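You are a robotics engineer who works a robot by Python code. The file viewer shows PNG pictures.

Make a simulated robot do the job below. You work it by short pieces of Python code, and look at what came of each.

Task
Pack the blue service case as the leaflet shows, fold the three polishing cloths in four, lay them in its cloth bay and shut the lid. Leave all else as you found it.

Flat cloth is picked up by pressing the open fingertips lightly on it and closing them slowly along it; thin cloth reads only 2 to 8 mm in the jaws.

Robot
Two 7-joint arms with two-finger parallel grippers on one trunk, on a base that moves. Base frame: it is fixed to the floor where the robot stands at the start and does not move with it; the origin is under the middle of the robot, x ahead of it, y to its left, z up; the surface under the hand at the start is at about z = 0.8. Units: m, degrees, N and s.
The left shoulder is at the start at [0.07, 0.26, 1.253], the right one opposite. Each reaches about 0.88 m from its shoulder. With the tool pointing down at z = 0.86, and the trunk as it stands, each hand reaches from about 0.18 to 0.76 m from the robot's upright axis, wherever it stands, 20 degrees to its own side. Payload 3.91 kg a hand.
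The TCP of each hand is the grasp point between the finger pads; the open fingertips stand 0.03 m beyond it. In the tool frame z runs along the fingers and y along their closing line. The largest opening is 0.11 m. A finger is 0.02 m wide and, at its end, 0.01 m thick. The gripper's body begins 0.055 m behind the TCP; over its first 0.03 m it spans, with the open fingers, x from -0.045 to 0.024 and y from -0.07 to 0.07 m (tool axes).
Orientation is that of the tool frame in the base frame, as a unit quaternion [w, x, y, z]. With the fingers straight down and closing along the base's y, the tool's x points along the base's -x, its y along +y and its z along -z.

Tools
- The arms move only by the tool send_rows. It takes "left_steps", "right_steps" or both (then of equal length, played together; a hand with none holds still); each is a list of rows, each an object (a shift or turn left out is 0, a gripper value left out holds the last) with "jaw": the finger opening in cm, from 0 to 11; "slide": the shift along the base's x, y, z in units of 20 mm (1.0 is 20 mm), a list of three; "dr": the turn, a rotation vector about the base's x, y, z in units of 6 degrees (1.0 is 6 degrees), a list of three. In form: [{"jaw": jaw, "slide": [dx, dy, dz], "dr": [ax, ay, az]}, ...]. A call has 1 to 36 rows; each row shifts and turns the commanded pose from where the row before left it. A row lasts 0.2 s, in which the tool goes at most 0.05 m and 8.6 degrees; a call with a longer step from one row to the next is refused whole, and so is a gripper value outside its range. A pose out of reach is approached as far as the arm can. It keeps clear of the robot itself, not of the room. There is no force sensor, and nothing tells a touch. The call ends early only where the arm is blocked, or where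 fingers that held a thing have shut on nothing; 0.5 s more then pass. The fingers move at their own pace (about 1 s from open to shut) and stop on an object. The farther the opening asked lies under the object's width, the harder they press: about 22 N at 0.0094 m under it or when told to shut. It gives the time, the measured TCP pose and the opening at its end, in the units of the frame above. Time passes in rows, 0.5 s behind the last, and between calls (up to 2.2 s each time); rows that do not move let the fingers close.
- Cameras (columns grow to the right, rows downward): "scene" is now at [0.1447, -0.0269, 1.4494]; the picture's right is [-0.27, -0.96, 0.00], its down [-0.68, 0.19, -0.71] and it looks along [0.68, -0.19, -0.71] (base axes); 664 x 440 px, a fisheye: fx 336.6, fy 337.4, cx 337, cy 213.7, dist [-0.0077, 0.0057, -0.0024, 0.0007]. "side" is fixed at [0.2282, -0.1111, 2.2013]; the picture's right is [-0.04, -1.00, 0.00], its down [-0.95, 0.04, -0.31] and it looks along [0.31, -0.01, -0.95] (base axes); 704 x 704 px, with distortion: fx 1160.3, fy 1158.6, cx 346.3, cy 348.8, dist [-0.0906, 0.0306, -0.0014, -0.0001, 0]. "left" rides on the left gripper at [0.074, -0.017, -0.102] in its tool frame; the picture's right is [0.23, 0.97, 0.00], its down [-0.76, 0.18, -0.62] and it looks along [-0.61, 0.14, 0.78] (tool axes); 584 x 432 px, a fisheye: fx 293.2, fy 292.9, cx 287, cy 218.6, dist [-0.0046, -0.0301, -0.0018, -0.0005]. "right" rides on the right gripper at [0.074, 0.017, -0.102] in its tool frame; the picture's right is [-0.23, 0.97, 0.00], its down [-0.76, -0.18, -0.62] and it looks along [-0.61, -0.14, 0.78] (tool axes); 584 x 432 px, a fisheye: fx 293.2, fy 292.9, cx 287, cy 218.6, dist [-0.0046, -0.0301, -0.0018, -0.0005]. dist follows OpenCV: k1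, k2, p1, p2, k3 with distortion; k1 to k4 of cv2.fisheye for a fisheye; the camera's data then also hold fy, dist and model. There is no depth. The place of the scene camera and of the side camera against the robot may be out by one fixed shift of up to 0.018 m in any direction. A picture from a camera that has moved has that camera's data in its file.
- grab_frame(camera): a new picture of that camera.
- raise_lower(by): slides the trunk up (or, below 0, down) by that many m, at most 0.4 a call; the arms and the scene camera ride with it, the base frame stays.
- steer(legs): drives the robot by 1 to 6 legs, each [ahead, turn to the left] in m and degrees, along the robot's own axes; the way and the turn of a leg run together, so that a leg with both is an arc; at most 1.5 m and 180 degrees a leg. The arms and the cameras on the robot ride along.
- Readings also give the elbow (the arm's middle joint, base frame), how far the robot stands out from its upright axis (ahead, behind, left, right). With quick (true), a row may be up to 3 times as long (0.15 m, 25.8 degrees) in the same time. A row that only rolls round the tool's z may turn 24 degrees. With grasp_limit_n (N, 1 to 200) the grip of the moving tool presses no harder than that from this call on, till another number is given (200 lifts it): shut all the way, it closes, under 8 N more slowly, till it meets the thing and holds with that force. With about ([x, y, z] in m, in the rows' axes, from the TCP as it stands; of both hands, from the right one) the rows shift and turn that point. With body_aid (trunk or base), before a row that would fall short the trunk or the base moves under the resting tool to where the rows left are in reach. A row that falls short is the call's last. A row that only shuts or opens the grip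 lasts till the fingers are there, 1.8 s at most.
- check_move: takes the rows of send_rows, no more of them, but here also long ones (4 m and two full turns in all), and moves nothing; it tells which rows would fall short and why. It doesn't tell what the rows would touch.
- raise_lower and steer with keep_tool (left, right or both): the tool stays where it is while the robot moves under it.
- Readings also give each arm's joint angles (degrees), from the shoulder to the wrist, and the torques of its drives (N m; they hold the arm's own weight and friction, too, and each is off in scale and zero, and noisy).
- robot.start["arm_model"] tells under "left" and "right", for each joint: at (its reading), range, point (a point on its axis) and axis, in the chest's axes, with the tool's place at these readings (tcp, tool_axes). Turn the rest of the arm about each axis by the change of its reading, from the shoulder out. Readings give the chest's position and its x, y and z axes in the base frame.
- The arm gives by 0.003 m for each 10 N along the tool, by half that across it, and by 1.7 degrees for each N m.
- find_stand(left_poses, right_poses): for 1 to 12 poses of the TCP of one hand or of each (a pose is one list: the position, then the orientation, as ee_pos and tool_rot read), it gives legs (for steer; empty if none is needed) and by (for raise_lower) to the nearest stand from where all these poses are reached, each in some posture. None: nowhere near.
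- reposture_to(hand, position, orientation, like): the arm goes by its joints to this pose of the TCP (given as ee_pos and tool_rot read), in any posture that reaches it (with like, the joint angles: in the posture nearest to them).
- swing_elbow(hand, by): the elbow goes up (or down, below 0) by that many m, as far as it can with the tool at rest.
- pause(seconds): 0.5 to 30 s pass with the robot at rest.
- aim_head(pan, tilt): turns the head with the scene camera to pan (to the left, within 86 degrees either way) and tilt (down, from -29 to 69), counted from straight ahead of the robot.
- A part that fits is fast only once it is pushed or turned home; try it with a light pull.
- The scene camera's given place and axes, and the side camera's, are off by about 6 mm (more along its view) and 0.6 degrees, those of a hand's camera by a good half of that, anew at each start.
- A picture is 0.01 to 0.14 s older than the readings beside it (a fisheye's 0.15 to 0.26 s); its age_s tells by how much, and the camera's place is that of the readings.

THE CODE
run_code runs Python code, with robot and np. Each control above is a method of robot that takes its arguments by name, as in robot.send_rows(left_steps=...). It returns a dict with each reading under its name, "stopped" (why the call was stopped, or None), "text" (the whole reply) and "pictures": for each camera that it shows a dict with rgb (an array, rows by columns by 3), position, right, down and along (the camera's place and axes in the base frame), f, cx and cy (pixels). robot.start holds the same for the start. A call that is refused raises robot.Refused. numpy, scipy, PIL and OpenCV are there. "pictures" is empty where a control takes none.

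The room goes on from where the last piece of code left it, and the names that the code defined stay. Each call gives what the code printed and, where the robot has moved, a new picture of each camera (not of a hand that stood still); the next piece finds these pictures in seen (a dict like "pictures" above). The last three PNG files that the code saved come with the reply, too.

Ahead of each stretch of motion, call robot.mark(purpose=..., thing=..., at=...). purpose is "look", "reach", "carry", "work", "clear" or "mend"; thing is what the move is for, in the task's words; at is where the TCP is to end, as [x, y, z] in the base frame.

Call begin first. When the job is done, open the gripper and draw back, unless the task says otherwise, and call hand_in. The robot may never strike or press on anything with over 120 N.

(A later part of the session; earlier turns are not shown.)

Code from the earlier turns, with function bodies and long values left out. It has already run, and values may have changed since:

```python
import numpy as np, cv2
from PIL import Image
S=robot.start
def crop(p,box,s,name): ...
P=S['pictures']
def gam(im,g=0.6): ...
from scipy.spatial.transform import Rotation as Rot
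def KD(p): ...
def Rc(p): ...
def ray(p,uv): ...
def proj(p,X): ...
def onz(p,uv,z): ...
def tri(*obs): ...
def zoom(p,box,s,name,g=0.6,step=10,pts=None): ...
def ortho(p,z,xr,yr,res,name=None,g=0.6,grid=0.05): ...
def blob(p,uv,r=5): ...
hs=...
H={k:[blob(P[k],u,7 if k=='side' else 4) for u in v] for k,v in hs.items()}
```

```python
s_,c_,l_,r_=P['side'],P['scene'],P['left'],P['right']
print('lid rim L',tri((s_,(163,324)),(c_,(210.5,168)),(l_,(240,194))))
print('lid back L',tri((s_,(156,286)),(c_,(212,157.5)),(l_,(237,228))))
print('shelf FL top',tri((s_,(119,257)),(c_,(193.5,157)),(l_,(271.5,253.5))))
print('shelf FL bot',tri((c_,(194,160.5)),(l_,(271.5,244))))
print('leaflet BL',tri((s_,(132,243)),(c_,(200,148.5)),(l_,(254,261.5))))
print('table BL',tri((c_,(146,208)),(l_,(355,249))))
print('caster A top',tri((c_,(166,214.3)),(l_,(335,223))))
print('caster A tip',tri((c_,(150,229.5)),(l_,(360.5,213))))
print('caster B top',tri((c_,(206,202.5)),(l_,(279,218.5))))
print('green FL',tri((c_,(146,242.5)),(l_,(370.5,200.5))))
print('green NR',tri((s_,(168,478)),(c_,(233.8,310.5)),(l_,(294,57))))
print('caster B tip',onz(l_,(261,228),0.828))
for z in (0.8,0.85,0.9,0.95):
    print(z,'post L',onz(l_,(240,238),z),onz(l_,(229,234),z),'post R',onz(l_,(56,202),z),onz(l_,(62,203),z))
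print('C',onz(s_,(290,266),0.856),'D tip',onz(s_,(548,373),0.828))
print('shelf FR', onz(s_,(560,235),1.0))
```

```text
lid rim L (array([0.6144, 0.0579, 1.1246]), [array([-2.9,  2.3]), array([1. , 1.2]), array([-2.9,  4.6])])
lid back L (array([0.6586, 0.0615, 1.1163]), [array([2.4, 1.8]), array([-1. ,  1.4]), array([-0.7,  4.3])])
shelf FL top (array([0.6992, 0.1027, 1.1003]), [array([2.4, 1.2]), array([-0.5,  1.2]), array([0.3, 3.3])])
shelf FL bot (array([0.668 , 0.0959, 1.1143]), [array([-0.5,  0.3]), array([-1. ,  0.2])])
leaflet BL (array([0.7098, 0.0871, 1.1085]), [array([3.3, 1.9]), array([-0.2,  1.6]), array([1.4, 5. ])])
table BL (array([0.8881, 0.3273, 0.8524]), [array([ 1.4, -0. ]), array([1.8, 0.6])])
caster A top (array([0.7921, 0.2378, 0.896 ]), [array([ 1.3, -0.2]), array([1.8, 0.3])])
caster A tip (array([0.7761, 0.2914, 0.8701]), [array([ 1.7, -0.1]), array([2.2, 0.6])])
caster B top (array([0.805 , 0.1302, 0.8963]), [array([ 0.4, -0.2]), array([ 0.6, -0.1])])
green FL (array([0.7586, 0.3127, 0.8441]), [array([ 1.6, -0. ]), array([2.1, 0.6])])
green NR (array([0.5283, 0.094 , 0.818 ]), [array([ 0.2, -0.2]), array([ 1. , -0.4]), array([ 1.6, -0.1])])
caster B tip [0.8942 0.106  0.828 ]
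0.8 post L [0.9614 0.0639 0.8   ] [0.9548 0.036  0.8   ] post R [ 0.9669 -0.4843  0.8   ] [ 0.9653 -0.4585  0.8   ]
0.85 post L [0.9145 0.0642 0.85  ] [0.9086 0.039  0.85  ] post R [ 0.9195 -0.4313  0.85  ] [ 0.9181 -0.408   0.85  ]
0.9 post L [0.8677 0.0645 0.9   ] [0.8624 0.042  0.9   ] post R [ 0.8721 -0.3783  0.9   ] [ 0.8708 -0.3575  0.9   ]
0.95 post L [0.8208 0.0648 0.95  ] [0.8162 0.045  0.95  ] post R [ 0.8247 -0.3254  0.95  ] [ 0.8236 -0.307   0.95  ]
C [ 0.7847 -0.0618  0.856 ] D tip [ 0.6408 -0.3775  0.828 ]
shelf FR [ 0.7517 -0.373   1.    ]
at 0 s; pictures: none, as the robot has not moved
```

```python
ST={'r':S}
def upd(r):
    if 'left_ee_pos' in r: ST['r']=r
    return r
def q2R(q): return Rot.from_quat([q[1],q[2],q[3],q[0]]).as_matrix()
def R2q(R):
    q=Rot.from_matrix(R).as_quat(); return [float(q[3]),float(q[0]),float(q[1]),float(q[2])]
def pose(h,r=None):
    r=r or ST['r']; return np.array(r[h+'_ee_pos'],float),q2R(r[h+'_tool_rot'])
def unit(v): v=np.array(v,float); return v/np.linalg.norm(v)
def Rz(a): return Rot.from_euler('z',a,degrees=True).as_matrix()
def Ry(a): return Rot.from_euler('y',a,degrees=True).as_matrix()
def Rx(a): return Rot.from_euler('x',a,degrees=True).as_matrix()
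R0=np.array([[-1,0,0],[0,1,0],[0,0,-1.]])
def ori(yaw,tilt=0,roll=0):
    "camera faces azimuth yaw; fingers tilted by tilt toward that azimuth (negative: away); roll leans along the closing line"
    return Rz(yaw)@Ry(-tilt)@Rx(roll)@R0
AM=S['arm_model']
def fk(h,q,chest=None,full=False):
    m=AM[h]; R=np.eye(3); t=np.zeros(3); pts=[];axs=[]
    for i in range(7):
        p=np.array(m['point'][i]); a=np.array(m['axis'][i]); a=a/np.linalg.norm(a)
        pts.append(R@p+t); axs.append(R@a)
        Ri=Rot.from_rotvec(a*np.radians(q[i]-m['at'][i])).as_matrix()
        t=R@(p-Ri@p)+t; R=R@Ri
    tcp=R@np.array(m['tcp'])+t; Rt=R@np.array(m['tool_axes']).T
    if chest is None: chest=(np.array(ST['r']['chest position']),np.array(ST['r']['chest axes']).T)
    c,Cr=chest
    if full: return Cr@tcp+c,Cr@Rt,np.array(pts)@Cr.T+c,np.array(axs)@Cr.T
    return Cr@tcp+c,Cr@Rt
def path(h,wps,v=0.04,w=7.5,start=None):
    "wps: list of (pos,R[,jaw[,v]]) -> list of (pos,R,jaw)"
    p,R=start if start is not None else pose(h); out=[]
    for wp in wps:
        p1=np.array(wp[0],float) if wp[0] is not None else p; R1=wp[1] if wp[1] is not None else R
        jaw=wp[2] if len(wp)>2 else None; vv=wp[3] if len(wp)>3 else v
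        rv=Rot.from_matrix(R1@R.T).as_rotvec()
        n=max(1,int(np.ceil(max(np.linalg.norm(p1-p)/vv,np.degrees(np.linalg.norm(rv))/w)-1e-6)))
        for i in range(1,n+1):
            out.append((p+(p1-p)*i/n,Rot.from_rotvec(rv*i/n).as_matrix()@R,jaw))
        p,R=p1,R1
    return out
def torows(h,pl,start=None):
    p,R=start if start is not None else pose(h); rows=[]
    for p1,R1,j in pl:
        row={'slide':[float(x) for x in (p1-p)/0.02],'dr':[float(x) for x in np.degrees(Rot.from_matrix(R1@R.T).as_rotvec())/6]}
        if j is not None: row['jaw']=float(j)
        rows.append(row); p,R=p1,R1
    return rows
def rep(r,hs=('left','right')):
    if r.get('stopped'): print('STOPPED:',r['stopped'])
    for h in hs:
        p,R=pose(h,r); print(h,p,'z',R[:,2].round(3),'y',R[:,1].round(3),'gap',r[h+'_finger_gap'],'q',r[h+'_joint angles'],'elbow',r[h+'_elbow'])
    print('t',r['t'],'chest',r['chest position'])
def mkargs(left=None,right=None,v=0.04,w=7.5):
    a={}
    if left: a['left_steps']=torows('left',path('left',left,v,w))
    if right: a['right_steps']=torows('right',path('right',right,v,w))
    n=max(len(x) for x in a.values())
    for k in a: a[k]+= [{'slide':[0,0,0]}]*(n-len(a[k]))
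    return a,n
def go(left=None,right=None,v=0.04,w=7.5,quiet=False,**kw):
    a,n=mkargs(left,right,v,w)
    for i in range(0,n,36):
        r=upd(robot.send_rows(**{k:x[i:i+36] for k,x in a.items()},**kw))
        if r['stopped']: break
    if not quiet or r['stopped']: rep(r,[h for h,x in (('left',left),('right',right)) if x])
    return r
def chk(left=None,right=None,v=0.04,w=7.5):
    a,n=mkargs(left,right,v,w)
    if n>36: a,n=mkargs(left,right,v*3,w*3)
    r=robot.check_move(**a); print(n,r['text']); return r
for h in ('left','right'): print(fk(h,S[h+'_joint angles'],full=True))
for nm,uv,z in (('A',(335,223),.856),('Atip',(360.5,213),.828),('Abase',(345,211),.828),('B',(279,218.5),.856),('Btip',(261,228),.828),('Bb',(269,224.5),.828),('tableBL',(355,249),.8)): print(nm,onz(l_,uv,z))
r=chk(left=[([0.62,0.25,1.15],ori(-25,10)),([0.73,0.21,0.97],ori(-60,30))],right=[([0.50,-0.45,1.15],ori(25,10)),([0.66,-0.45,0.97],ori(65,30))])
print(r.keys())
```

```text
(array([0.5467, 0.0833, 1.2196]), array([[-1.    ,  0.0001, -0.0001],
       [ 0.0001,  1.    ,  0.0003],
       [ 0.0001,  0.0003, -1.    ]]), array([[0.07  , 0.1878, 1.253 ],
       [0.07  , 0.2602, 1.253 ],
       [0.1572, 0.2694, 1.3249],
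       [0.371 , 0.2631, 1.4843],
       [0.4973, 0.0668, 1.467 ],
       [0.5468, 0.0833, 1.4096],
       [0.5467, 0.0833, 1.3546]]), array([[ 0.    , -1.    ,  0.    ],
       [-0.6361,  0.    ,  0.7716],
       [-0.769 , -0.082 , -0.634 ],
       [ 0.5509,  0.4181, -0.7223],
       [-0.7026, -0.2348, -0.6717],
       [-0.3172,  0.9484,  0.0003],
       [ 0.0001, -0.0003,  1.    ]]))
(array([ 0.3295, -0.2014,  1.2161]), array([[-1.    , -0.0012, -0.0001],
       [-0.0012,  1.    ,  0.0023],
       [ 0.0001,  0.0023, -1.    ]]), array([[ 0.07  , -0.1878,  1.253 ],
       [ 0.07  , -0.2601,  1.253 ],
       [ 0.1358, -0.3256,  1.3183],
       [ 0.302 , -0.4529,  1.4835],
       [ 0.2802, -0.2208,  1.4627],
       [ 0.3296, -0.2018,  1.4061],
       [ 0.3296, -0.2016,  1.3511]]), array([[ 0.    , -1.    ,  0.    ],
       [ 0.7046, -0.    , -0.7096],
       [ 0.5799, -0.5764,  0.5758],
       [-0.7061, -0.0028,  0.7081],
       [ 0.6835,  0.259 ,  0.6824],
       [-0.3562,  0.9344,  0.0023],
       [-0.0001,  0.0023, -1.    ]]))
A [0.8223 0.2501 0.856 ]
Atip [0.804  0.3069 0.828 ]
Abase [0.8069 0.2715 0.828 ]
B [0.837 0.135 0.856]
Btip [0.8942 0.106  0.828 ]
Bb [0.8803 0.1214 0.828 ]
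tableBL [0.9336 0.351  0.8   ]
15 right hand would fall short: row 2, 3, 4, 5, 6, 7, 8, 9, 10, 11, 12, 13, 14, 15 (row 2: joint 5, 7 at its end (1 is at the shoulder); short by 0.032 m and 3.0 degrees; another posture of the arm reaches the last pose; with body_aid the robot looks for a place from which the rows are in reach)
dict_keys(['stopped', 'text', 'right hand would fall short', 'pictures'])
at 0 s; pictures: scene, side
```

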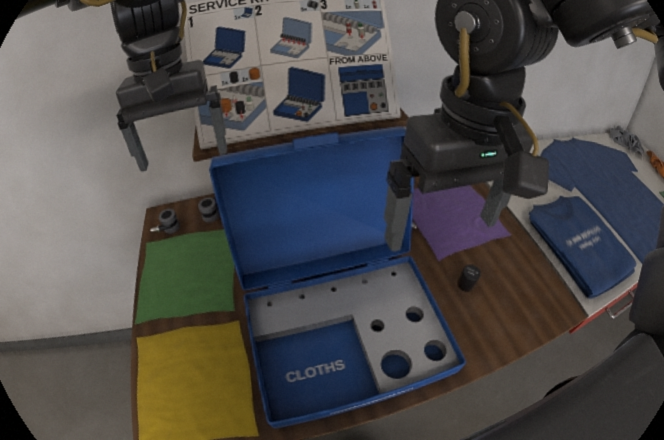

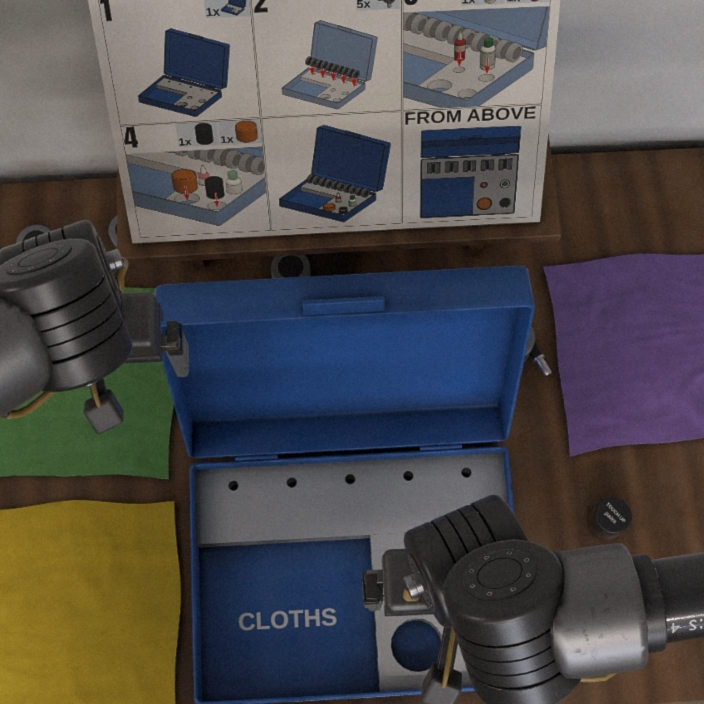

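```python
def rodr(a,t):
    K=np.array([[0,-a[2],a[1]],[a[2],0,-a[0]],[-a[1],a[0],0]]); return np.eye(3)+np.sin(t)*K+(1-np.cos(t))*K@K
_A={h:(np.array(AM[h]['point']),np.array([unit(a) for a in AM[h]['axis']]),np.array(AM[h]['at']),np.array(AM[h]['tcp']),Rot.from_matrix(np.array(AM[h]['tool_axes']).T).as_matrix(),np.array(AM[h]['range'])) for h in AM}
def curchest(): return (np.array(ST['r']['chest position']),np.array(ST['r']['chest axes']).T)
def fk(h,q,chest=None,full=False):
    Pp,Ax,at,tcp,Rt,_=_A[h]; R=np.eye(3); t=np.zeros(3); pts=np.zeros((7,3));axs=np.zeros((7,3))
    for i in range(7):
        pts[i]=R@Pp[i]+t; axs[i]=R@Ax[i]
        Ri=rodr(Ax[i],np.radians(q[i]-at[i])); t=R@(Pp[i]-Ri@Pp[i])+t; R=R@Ri
    c,Cr=chest or curchest()
    if full: return Cr@(R@tcp+t)+c,Cr@R@Rt,pts@Cr.T+c,axs@Cr.T
    return Cr@(R@tcp+t)+c,Cr@R@Rt
def ik(h,p,R,q0,chest=None,it=80,center=0.0):
    rg=_A[h][5]; q=np.array(q0,float); mid=rg.mean(1); half=(rg[:,1]-rg[:,0])/2
    for k in range(it):
        pp,RR,pts,axs=fk(h,q,chest,True)
        e=np.r_[p-pp,0.3*cv2.Rodrigues(R@RR.T)[0].ravel()]
        err=np.linalg.norm(e)
        if err<2e-4 and (center==0 or k>it*0.6): break
        J=np.r_[np.cross(axs,pp-pts).T,0.3*axs.T]
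        free=np.ones(7)
        for _ in range(3):
            Jf=J*free; Ji=Jf.T@np.linalg.inv(Jf@Jf.T+1e-4*np.eye(6)); dq=Ji@e
            if center and k<it*0.6:
                g=-center*((q-mid)/half)**5*free; dq+=g-Ji@(Jf@g)
            bad=((q>=rg[:,1]-1.01)&(dq>0))|((q<=rg[:,0]+1.01)&(dq<0))
            if not (bad&(free>0)).any(): break
            free[bad]=0
        m=np.abs(dq).max()
        if m>0.3: dq*=0.3/m
        q=np.clip(q+np.degrees(dq),rg[:,0]+1,rg[:,1]-1)
    return q,err
def margin(h,q):
    rg=_A[h][5]; return np.minimum(q-rg[:,0],rg[:,1]-q).min()
rng=np.random.default_rng(0)
def ikall(h,p,R,chest=None,n=25,show=True):
    rg=_A[h][5]; sols=[]
    for i in range(n):
        q,e=ik(h,np.array(p,float),R,rng.uniform(rg[:,0],rg[:,1]),chest,it=90,center=0.3)
        if e<1e-3 and all(np.abs(q-s).max()>25 for s in sols): sols.append(q)
    sols.sort(key=lambda q:-margin(h,q))
    if show:
        for q in sols: print('  ',q.round(0),'margin %.0f'%margin(h,q),'elbow',fk(h,q,chest,True)[2][3].round(2))
    return sols
import time;t0=time.time()
for h,p,R in [('left',[0.73,0.21,0.97],ori(-60,30)),('right',[0.66,-0.45,0.97],ori(65,30)),('right',[0.66,-0.45,0.97],ori(65,45)),('right',[0.45,-0.3,0.86],ori(0)),('right',[0.45,-0.3,0.86],ori(90)),('right',[0.45,-0.3,0.86],ori(180)),('right',[0.45,-0.3,0.86],ori(-90)),
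   ('right',[0.49,-0.13,0.87],ori(90,45)),('right',[0.49,-0.13,0.87],ori(-90,-45)),('right',[0.49,-0.13,0.87],ori(-90,45)),('right',[0.49,-0.13,0.87],ori(90,-45))]:
    print(h,p,R[:,2].round(2),R[:,0].round(2)); ikall(h,p,R)
print(time.time()-t0)
```

```text
left [0.73, 0.21, 0.97] [ 0.25 -0.43 -0.87] [-0.43  0.75 -0.5 ]
   [ 87.  23. -95.  49. -57.  18.  61.] margin 27 elbow [0.43 0.38 1.23]
   [ 61.  -2.  37.  42. -68. -94. -12.] margin 16 elbow [0.41 0.27 1.09]
   [  59.   -9.   17.   54.   46. -100. -109.] margin 14 elbow [0.41 0.21 1.08]
   [ 97.  -4. 140.  44.  66.  10. 165.] margin 7 elbow [0.45 0.26 1.28]
right [0.66, -0.45, 0.97] [ 0.21  0.45 -0.87] [-0.37 -0.78 -0.5 ]
   [  90.   43. -106.   45.  -62.   37.   35.] margin 22 elbow [ 0.37 -0.5   1.25]
   [ 93.  26. 146.  30.  78.  25. 149.] margin 1 elbow [ 0.4  -0.44  1.25]
right [0.66, -0.45, 0.97] [ 0.3   0.64 -0.71] [-0.3  -0.64 -0.71]
   [ 84.  47. -98.  44. -55.  47.  34.] margin 29 elbow [ 0.35 -0.52  1.22]
right [0.45, -0.3, 0.86] [ 0.  0. -1.] [-1.  0.  0.]
   [  83.   44. -107.  110.  -71.  -12.  155.] margin 13 elbow [ 0.36 -0.5   1.21]
right [0.45, -0.3, 0.86] [ 0.  0. -1.] [-0. -1.  0.]
   [  85.   43. -111.  110.  -68.  -12.   66.] margin 16 elbow [ 0.36 -0.5   1.22]
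   [100. -22. 138. 112.  45.  -6.  97.] margin 1 elbow [ 0.43 -0.14  1.29]
right [0.45, -0.3, 0.86] [ 0.  0. -1.] [ 1. -0.  0.]
   [  85.   43. -111.  110.  -68.  -12.  -24.] margin 16 elbow [ 0.36 -0.5   1.22]
   [100. -22. 138. 112.  45.  -6.   7.] margin 1 elbow [ 0.43 -0.14  1.29]
right [0.45, -0.3, 0.86] [ 0.  0. -1.] [-0.  1.  0.]
   [  85.   43. -112.  110.  -68.  -12. -114.] margin 16 elbow [ 0.36 -0.5   1.22]
   [100. -22. 138. 112.  45.  -6. -83.] margin 1 elbow [ 0.43 -0.14  1.29]
right [0.49, -0.13, 0.87] [ 0.    0.71 -0.71] [-0.   -0.71 -0.71]
   [ 58.  41. -77.  98. -50.   5.  47.] margin 34 elbow [ 0.33 -0.49  1.1 ]
   [ 94. -13. 146.  94.  79.  -7.  98.] margin 1 elbow [ 0.44 -0.19  1.25]
right [0.49, -0.13, 0.87] [-0.    0.71 -0.71] [-0.    0.71  0.71]
   [  68.   42.  -94.   99.  -37.    9. -129.] margin 43 elbow [ 0.35 -0.49  1.14]
   [ 93. -13. 146.  94.  79.  -7. -82.] margin 1 elbow [ 0.44 -0.19  1.25]
right [0.49, -0.13, 0.87] [ 0.   -0.71 -0.71] [-0.    0.71 -0.71]
right [0.49, -0.13, 0.87] [-0.   -0.71 -0.71] [-0.   -0.71  0.71]
5.510905981063843
at 0 s; pictures: none, as the robot has not moved
```

```python
Lw=[([0.60,0.24,1.15],ori(-35,12)),([0.74,0.21,0.96],ori(-70,35))]
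Rw=[([0.45,-0.33,1.13],ori(45,12)),([0.58,-0.45,1.04],ori(62,25)),([0.69,-0.44,0.96],ori(75,35))]
r=chk(left=Lw,right=Rw)
```

```text
16 right hand would fall short: row 2, 3, 4, 5, 6, 7, 8, 9, 10, 11, 12, 13, 14, 15, 16 (row 2: joint 5, 7 at its end (1 is at the shoulder); short by 0.022 m and 5.0 degrees; another posture of the arm reaches the last pose; with body_aid the robot looks for a place from which the rows are in reach)
at 0 s; pictures: scene, side
```

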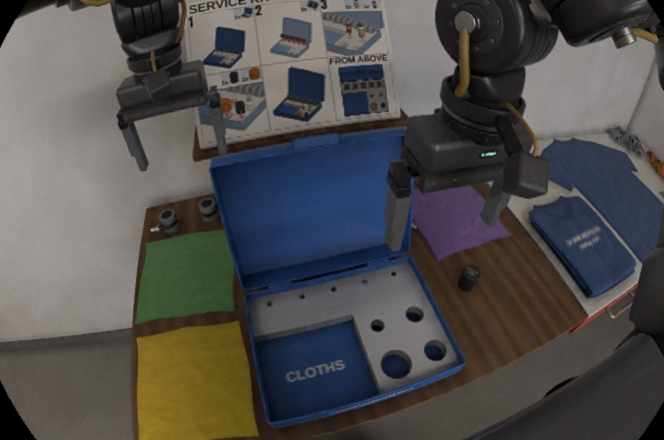

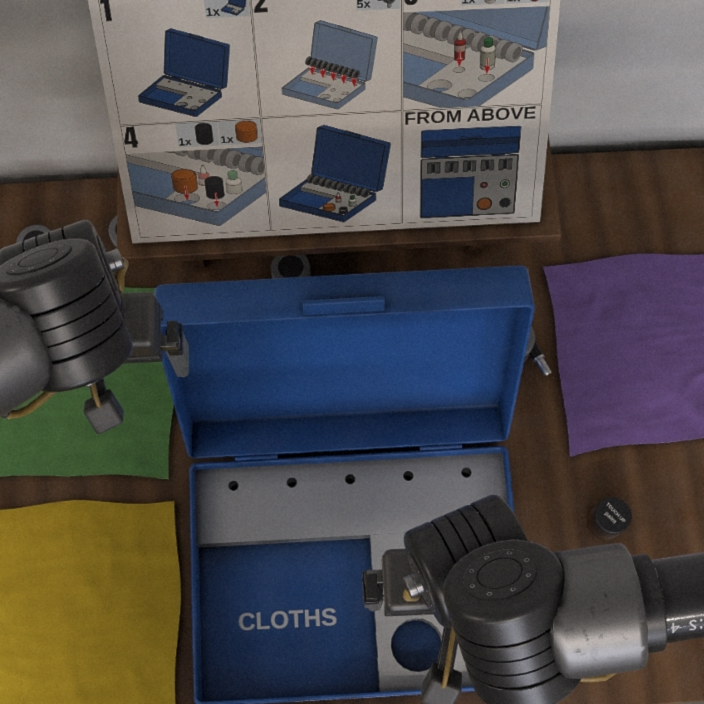

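```python
def jpath(h,q1,n=10):
    q0=np.array(ST['r'][h+'_joint angles'])
    for t in np.linspace(0,1,n+1):
        p,R,pts,_=fk(h,q0+(q1-q0)*t,None,True)
        print('%.1f'%t,p.round(3),'z',R[:,2].round(2),'cam',(p+R@[0.074,0,-0.102]).round(3),'wrist',pts[5].round(2))
pR=np.array([0.69,-0.44,0.96]);RR=ori(75,35)
sol=ikall('right',pR,RR); jpath('right',sol[0])
pR2=np.array([0.58,-0.47,1.04]);RR2=ori(75,28)
sol2=ikall('right',pR2,RR2); jpath('right',sol2[0])
```

```text
[  89.   31. -133.   26.  -37.   68.   43.] margin 14 elbow [ 0.4  -0.44  1.22]
   [  65.   17.   52.   31.  -30. -105.  -81.] margin 10 elbow [ 0.4  -0.39  1.12]
0.0 [ 0.33  -0.201  1.216] z [-0.  0. -1.] cam [ 0.256 -0.202  1.318] wrist [ 0.33 -0.2   1.41]
0.1 [ 0.356 -0.172  1.216] z [-0.16  0.13 -0.98] cam [ 0.309 -0.152  1.331] wrist [ 0.39 -0.2   1.4 ]
0.2 [ 0.396 -0.153  1.211] z [-0.27  0.27 -0.92] cam [ 0.387 -0.122  1.333] wrist [ 0.45 -0.2   1.39]
0.3 [ 0.445 -0.145  1.198] z [-0.32  0.4  -0.86] cam [ 0.479 -0.119  1.316] wrist [ 0.51 -0.22  1.36]
0.4 [ 0.499 -0.152  1.176] z [-0.33  0.52 -0.79] cam [ 0.57  -0.145  1.28 ] wrist [ 0.56 -0.25  1.33]
0.5 [ 0.553 -0.172  1.144] z [-0.28  0.61 -0.74] cam [ 0.645 -0.196  1.227] wrist [ 0.61 -0.29  1.29]
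0.6 [ 0.601 -0.207  1.106] z [-0.21  0.67 -0.72] cam [ 0.695 -0.266  1.166] wrist [ 0.64 -0.33  1.24]
0.7 [ 0.64  -0.255  1.064] z [-0.12  0.69 -0.71] cam [ 0.717 -0.345  1.107] wrist [ 0.66 -0.39  1.2 ]
0.8 [ 0.668 -0.312  1.023] z [-0.02  0.68 -0.73] cam [ 0.713 -0.425  1.057] wrist [ 0.67 -0.44  1.16]
0.9 [ 0.684 -0.375  0.987] z [ 0.07  0.63 -0.77] cam [ 0.691 -0.496  1.021] wrist [ 0.67 -0.49  1.13]
1.0 [ 0.69 -0.44  0.96] z [ 0.15  0.55 -0.82] cam [ 0.659 -0.555  1.001] wrist [ 0.66 -0.55  1.12]
   [ 104.   56. -111.   68.  -69.   35.   32.] margin 15 elbow [ 0.3  -0.56  1.3 ]
   [-55. 133.  18.  78. -21.  49.  61.] margin 11 elbow [ 0.3  -0.53  1.38]
   [114.  23. 139.  67.  74.  33. 117.] margin 8 elbow [ 0.39 -0.42  1.37]
0.0 [ 0.33  -0.201  1.216] z [-0.  0. -1.] cam [ 0.256 -0.202  1.318] wrist [ 0.33 -0.2   1.41]
0.1 [ 0.356 -0.192  1.218] z [-0.06  0.11 -0.99] cam [ 0.296 -0.17   1.327] wrist [ 0.37 -0.21  1.41]
0.2 [ 0.387 -0.191  1.217] z [-0.09  0.2  -0.97] cam [ 0.354 -0.154  1.333] wrist [ 0.41 -0.23  1.4 ]
0.3 [ 0.422 -0.198  1.212] z [-0.11  0.29 -0.95] cam [ 0.424 -0.158  1.332] wrist [ 0.44 -0.25  1.39]
0.4 [ 0.458 -0.213  1.202] z [-0.1   0.37 -0.92] cam [ 0.495 -0.186  1.32 ] wrist [ 0.48 -0.28  1.38]
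0.5 [ 0.493 -0.237  1.187] z [-0.08  0.43 -0.9 ] cam [ 0.558 -0.236  1.295] wrist [ 0.51 -0.32  1.36]
0.6 [ 0.525 -0.269  1.165] z [-0.05  0.48 -0.88] cam [ 0.602 -0.303  1.259] wrist [ 0.53 -0.36  1.33]
0.7 [ 0.551 -0.31   1.139] z [-0.01  0.5  -0.86] cam [ 0.623 -0.379  1.216] wrist [ 0.55 -0.41  1.3 ]
0.8 [ 0.57  -0.357  1.108] z [ 0.04  0.51 -0.86] cam [ 0.618 -0.456  1.171] wrist [ 0.56 -0.45  1.27]
0.9 [ 0.58  -0.411  1.075] z [ 0.08  0.49 -0.87] cam [ 0.592 -0.524  1.13 ] wrist [ 0.56 -0.5   1.24]
1.0 [ 0.58 -0.47  1.04] z [ 0.12  0.45 -0.88] cam [ 0.551 -0.579  1.095] wrist [ 0.56 -0.56  1.21]
at 0 s; pictures: none, as the robot has not moved
```

```python
pR2=np.array([0.48,-0.46,1.11]);RR2=ori(75,22)
sol2=ikall('right',pR2,RR2); jpath('right',sol2[0],5)
```

```text
[-30. 124.  16. 102. -45.  38.  57.] margin 23 elbow [ 0.21 -0.57  1.43]
   [130.  11. 125.  99.  67.  33.  97.] margin 17 elbow [ 0.36 -0.36  1.48]
   [ 123.   68. -114.   97.  -79.   28.   47.] margin 5 elbow [ 0.22 -0.6   1.33]
0.0 [ 0.33  -0.201  1.216] z [-0.  0. -1.] cam [ 0.256 -0.202  1.318] wrist [ 0.33 -0.2   1.41]
0.2 [ 0.352 -0.185  1.189] z [-0.23  0.54 -0.81] cam [ 0.338 -0.193  1.314] wrist [ 0.4  -0.29  1.34]
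0.4 [ 0.392 -0.262  1.153] z [-0.09  0.82 -0.57] cam [ 0.446 -0.308  1.257] wrist [ 0.41 -0.42  1.26]
0.6 [ 0.401 -0.388  1.116] z [ 0.17  0.78 -0.61] cam [ 0.456 -0.486  1.174] wrist [ 0.37 -0.54  1.23]
0.8 [ 0.413 -0.481  1.12 ] z [ 0.23  0.55 -0.8 ] cam [ 0.419 -0.596  1.17 ] wrist [ 0.37 -0.59  1.27]
1.0 [ 0.48 -0.46  1.11] z [ 0.1   0.36 -0.93] cam [ 0.452 -0.563  1.177] wrist [ 0.46 -0.53  1.29]
at 0 s; pictures: none, as the robot has not moved
```

```python
pR2=np.array([0.50,-0.45,1.03]);RR2=ori(75,30)
q,e=ik('right',pR2,RR2,[100,55,-105,85,-65,25,40],center=0.3);print(q,e); jpath('right',q,10)
```

```text
[  99.3088   70.6276 -100.2787   93.114   -68.6154   26.2727   42.3968] 2.0123154813619177e-07
0.0 [ 0.33  -0.201  1.216] z [-0.  0. -1.] cam [ 0.256 -0.202  1.318] wrist [ 0.33 -0.2   1.41]
0.1 [ 0.351 -0.199  1.213] z [-0.04  0.11 -0.99] cam [ 0.289 -0.177  1.321] wrist [ 0.36 -0.22  1.4 ]
0.2 [ 0.374 -0.202  1.208] z [-0.07  0.21 -0.98] cam [ 0.337 -0.165  1.323] wrist [ 0.39 -0.24  1.39]
0.3 [ 0.4   -0.211  1.2  ] z [-0.07  0.3  -0.95] cam [ 0.397 -0.172  1.32 ] wrist [ 0.41 -0.27  1.38]
0.4 [ 0.426 -0.226  1.188] z [-0.07  0.38 -0.92] cam [ 0.458 -0.2    1.307] wrist [ 0.44 -0.3   1.36]
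0.5 [ 0.45  -0.249  1.172] z [-0.05  0.44 -0.9 ] cam [ 0.511 -0.248  1.283] wrist [ 0.46 -0.33  1.34]
0.6 [ 0.472 -0.278  1.151] z [-0.02  0.48 -0.88] cam [ 0.547 -0.312  1.247] wrist [ 0.48 -0.37  1.32]
0.7 [ 0.49  -0.313  1.126] z [ 0.02  0.51 -0.86] cam [ 0.559 -0.383  1.204] wrist [ 0.49 -0.41  1.29]
0.8 [ 0.502 -0.354  1.097] z [ 0.06  0.52 -0.85] cam [ 0.548 -0.453  1.159] wrist [ 0.49 -0.45  1.26]
0.9 [ 0.505 -0.4    1.064] z [ 0.1   0.51 -0.86] cam [ 0.516 -0.514  1.117] wrist [ 0.49 -0.5   1.23]
1.0 [ 0.5  -0.45  1.03] z [ 0.13  0.48 -0.87] cam [ 0.47  -0.561  1.081] wrist [ 0.48 -0.54  1.19]
at 0 s; pictures: none, as the robot has not moved
```

```python
robot.mark(purpose='look',thing='parts behind the lid of the service case',at=[0.50,-0.45,1.03])
r=upd(robot.reposture_to(hand='right',position=pR2.tolist(),orientation=R2q(RR2),like=q.tolist())); rep(r)
Lw=[([0.60,0.24,1.15],ori(-35,12)),([0.74,0.21,0.96],ori(-70,35))]
Rw=[([0.68,-0.44,0.96],ori(75,38),None,0.02)]
c=chk(left=Lw,right=Rw)
if not any('short' in k for k in c):
    robot.mark(purpose='look',thing='casters and bottles behind the lid',at=[0.74,0.21,0.96])
    r=go(left=Lw,right=Rw)
```

```text
left [0.5471 0.0834 1.2188] z [-0.002  0.    -1.   ] y [0. 1. 0.] gap 0.1102 q [129.5, 4.7, -114.9, 80.1, -77.2, 42.3, 161.4] elbow [0.371, 0.263, 1.484]
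right [ 0.4997 -0.4503  1.03  ] z [ 0.132  0.482 -0.866] y [-0.964  0.264 -0.   ] gap 0.1102 q [100.6, 70.8, -102.0, 93.5, -67.7, 26.5, 43.1] elbow [0.222, -0.608, 1.275]
t 4.3 chest [0.0003, -0.0003, 1.2528]
11 every row is in reach
left [0.7383 0.2103 0.9605] z [ 0.193 -0.541 -0.818] y [ 0.941  0.339 -0.002] gap 0.1102 q [92.8, 20.3, -126.9, 47.8, -25.9, 41.8, 74.2] elbow [0.434, 0.368, 1.252]
right [ 0.6794 -0.44    0.9597] z [ 0.155  0.597 -0.787] y [-0.968  0.252  0.001] gap 0.1102 q [87.3, 31.9, -127.4, 23.9, -45.3, 69.5, 33.8] elbow [0.403, -0.439, 1.218]
t 7.2 chest [-0.0006, -0.0, 1.2523]
at 7 s; pictures: scene, right, left, side
```

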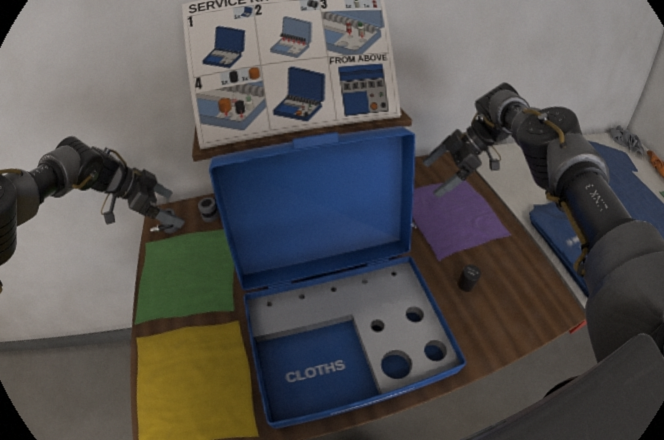

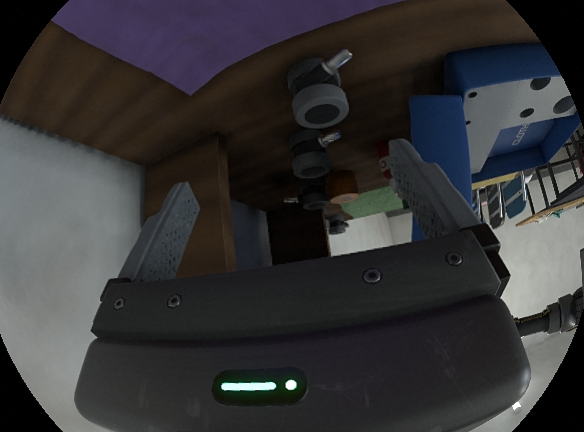

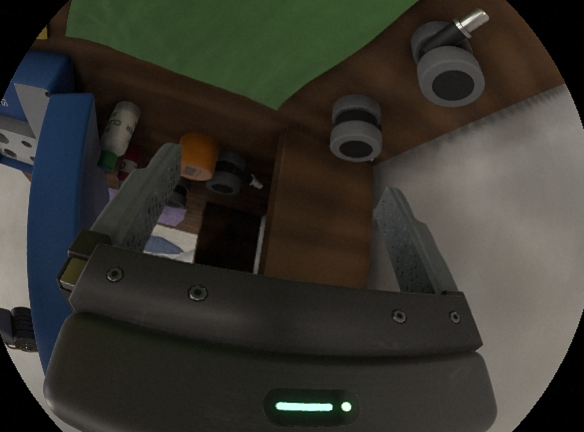

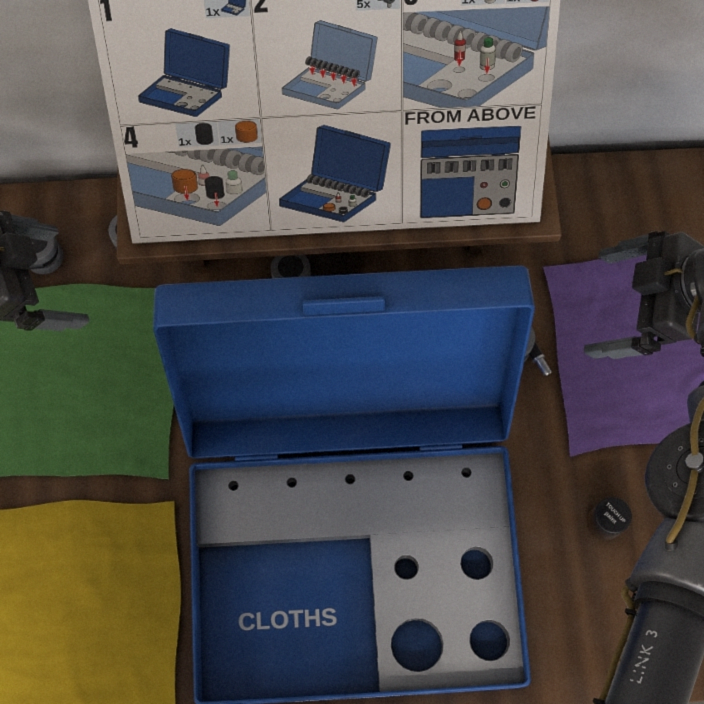

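```python
P1=dict(seen)
zoom(P1['left'],(40,60,300,280),5,'a.png',g=0.42)
zoom(P1['right'],(190,30,480,280),4.5,'b.png',g=0.42)
zoom(P1['left'],(260,0,520,200),5,'c.png',g=0.5);
```

```text
at 7 s; pictures: a.png, b.png, c.png
```

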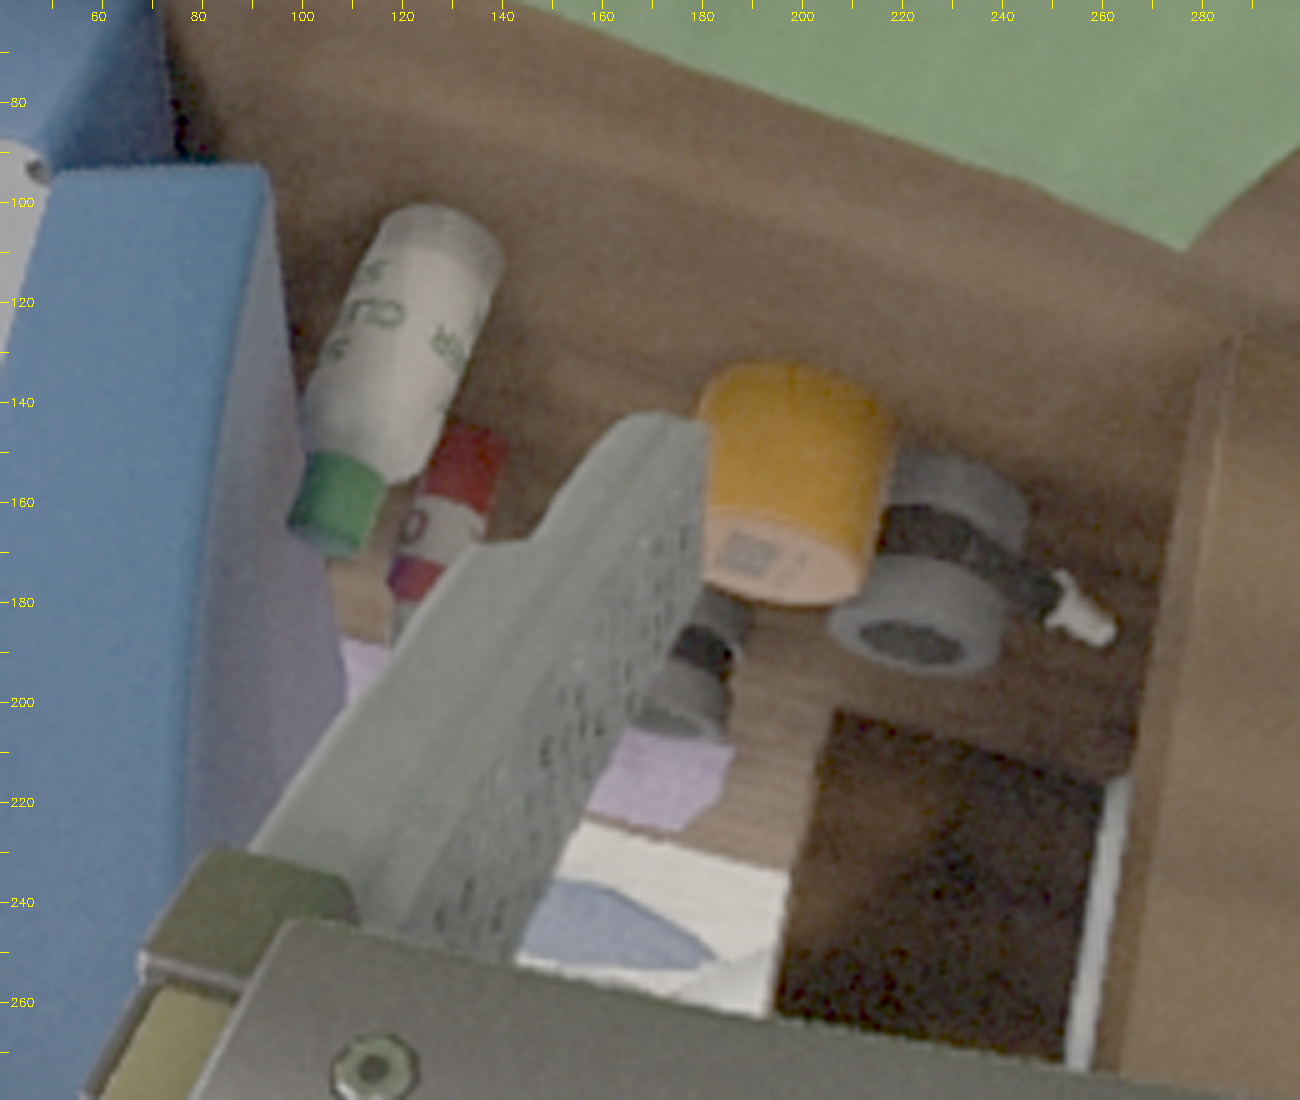

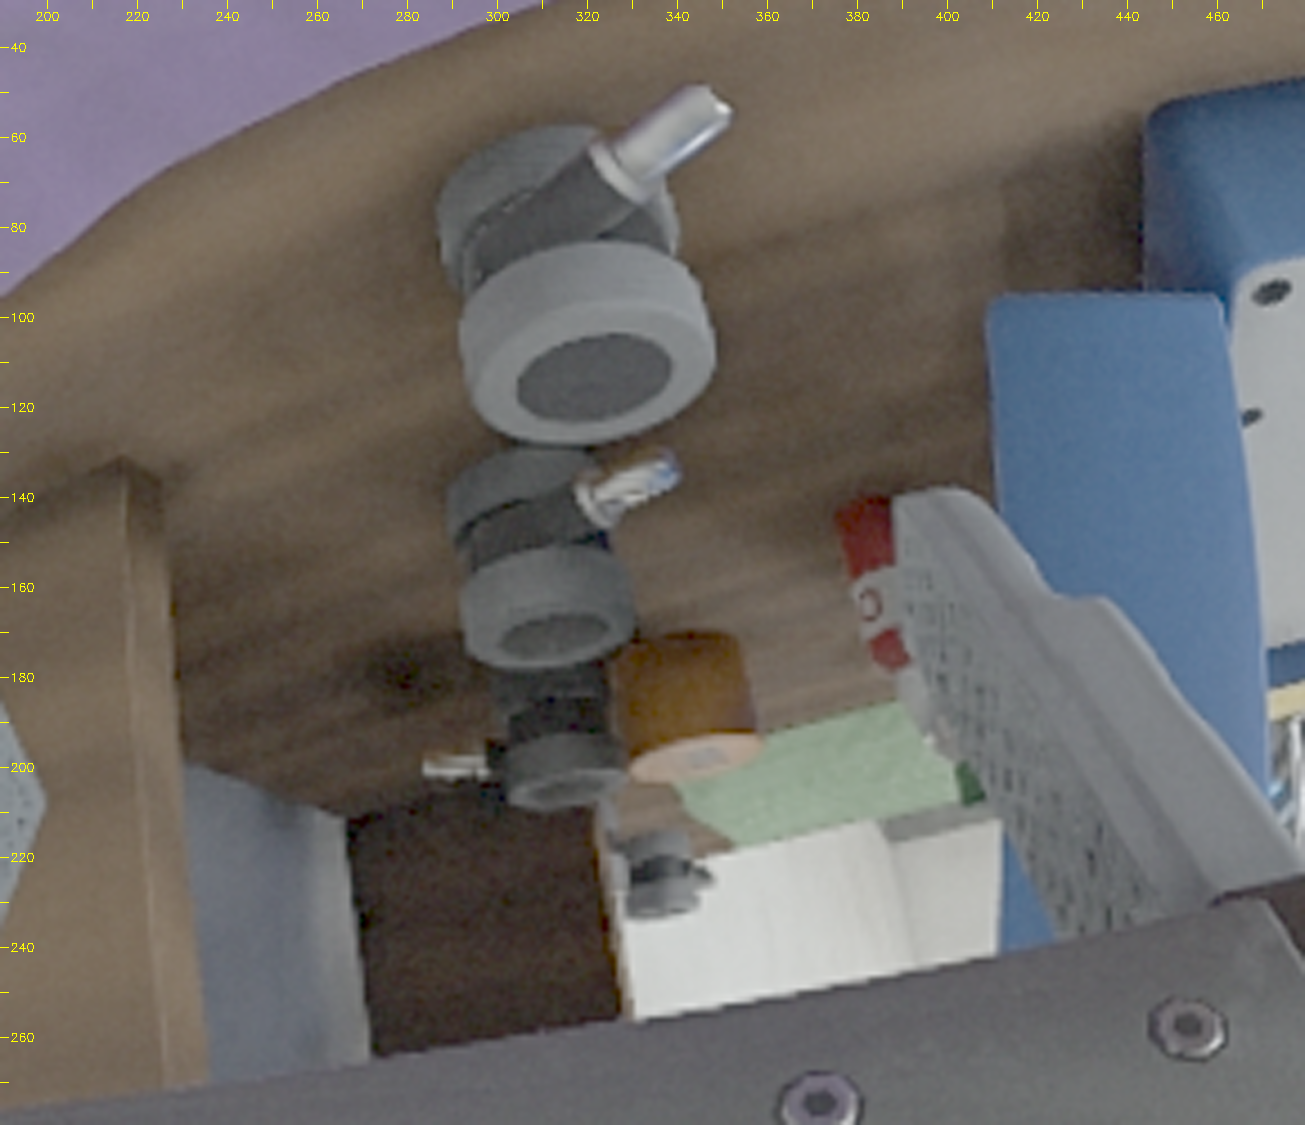

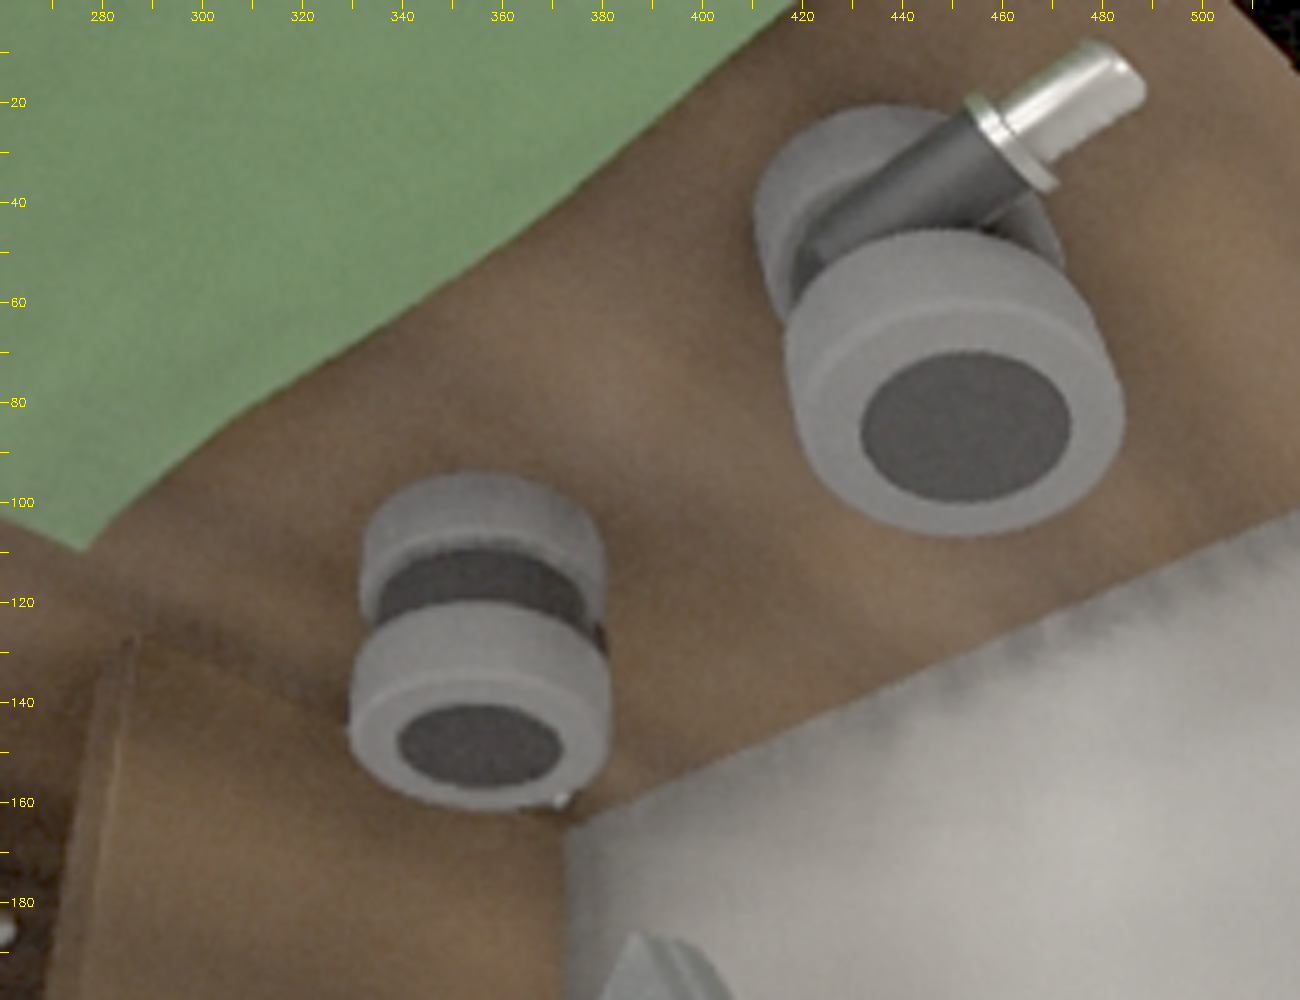

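```python
CAL={k:np.zeros(6) for k in ('left','right','scene','side')}
def cal(p,k,x=None):
    x=CAL[k] if x is None else x
    R=Rc(p); R2=R@cv2.Rodrigues(np.array(x[3:],float))[0]
    q=dict(p); q['position']=p['position']+R@x[:3]; q['right'],q['down'],q['along']=R2.T; return q
OBS=[]  # (cam,pic,pid,uv,sigma)
def ob(pid,*l,sig=0.6):
    for k,p,uv in l: OBS.append((k,p,pid,np.array(uv,float),sig))
for i in range(5): ob('h%d'%i,*[(k,P[k],H[k][i]) for k in H],sig=0.35)
L1,R1,S1,C1=P1['left'],P1['right'],P1['side'],P1['scene']
ob('h0',('left',L1,(46.8,93.6)),sig=1)
ob('h4',('right',R1,blob(R1,(471.5,94.5),6)));ob('h3',('right',R1,(467,122)),sig=1)
ob('Atop',('scene',c_,(166,214.3)),('left',l_,(335,223)),('left',L1,(452.5,85)))
ob('Btop',('scene',c_,(206,202.5)),('left',l_,(279,218.5)),('left',L1,(355.5,148.5)))
ob('Ctop',('side',s_,(290.5,266)),('left',L1,(221.5,188)),('right',R1,(313,204.5)))
ob('Btop',('right',R1,(325,229.5)),sig=1000)
ob('gFR',('left',l_,(261,176.5)),('left',L1,(276,109.5)))
ob('gNR',('side',s_,(168,478)),('scene',c_,(233.8,310.5)),('left',l_,(294,57)),sig=1)
ob('pFL',('side',s_,(543,266)),('right',R1,(191,95)),sig=1)
ob('Atip',('scene',c_,(150,229.5)),('left',l_,(360.5,213)),('left',L1,(483,13)),sig=1)
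ob('Dtip',('side',s_,(547.5,373)),('right',R1,(348,53)),('right',r_,(240.5,225.5)),sig=1)
ob('Ctip',('left',L1,(261,186.5)),('right',R1,(283.5,200)),sig=1)
ob('wax',('left',L1,(196,171.5)),('right',R1,(343.5,197.5)),sig=1)
ob('lidL',('side',s_,(163,324)),('scene',c_,(210.5,168)),('left',l_,(240,194)),sig=2)
ob('shelfL',('side',s_,(119,257)),('scene',c_,(193.5,157)),('left',l_,(271.5,253.5)),sig=1)
ob('leaf',('side',s_,(132,243)),('scene',c_,(200,148.5)),('left',l_,(254,261.5)),sig=1)
ob('tblBL',('scene',c_,(146,208)),('left',l_,(355,249)),sig=1)
ob('gFL',('scene',c_,(146,242.5)),('left',l_,(370.5,200.5)),sig=1)
zoom(S1,(360,520,540,700),5,'a.png');zoom(C1,(350,260,480,390),7,'b.png');zoom(r_,(160,20,330,200),6,'c.png');
```

```text
at 7 s; pictures: a.png, b.png, c.png
```

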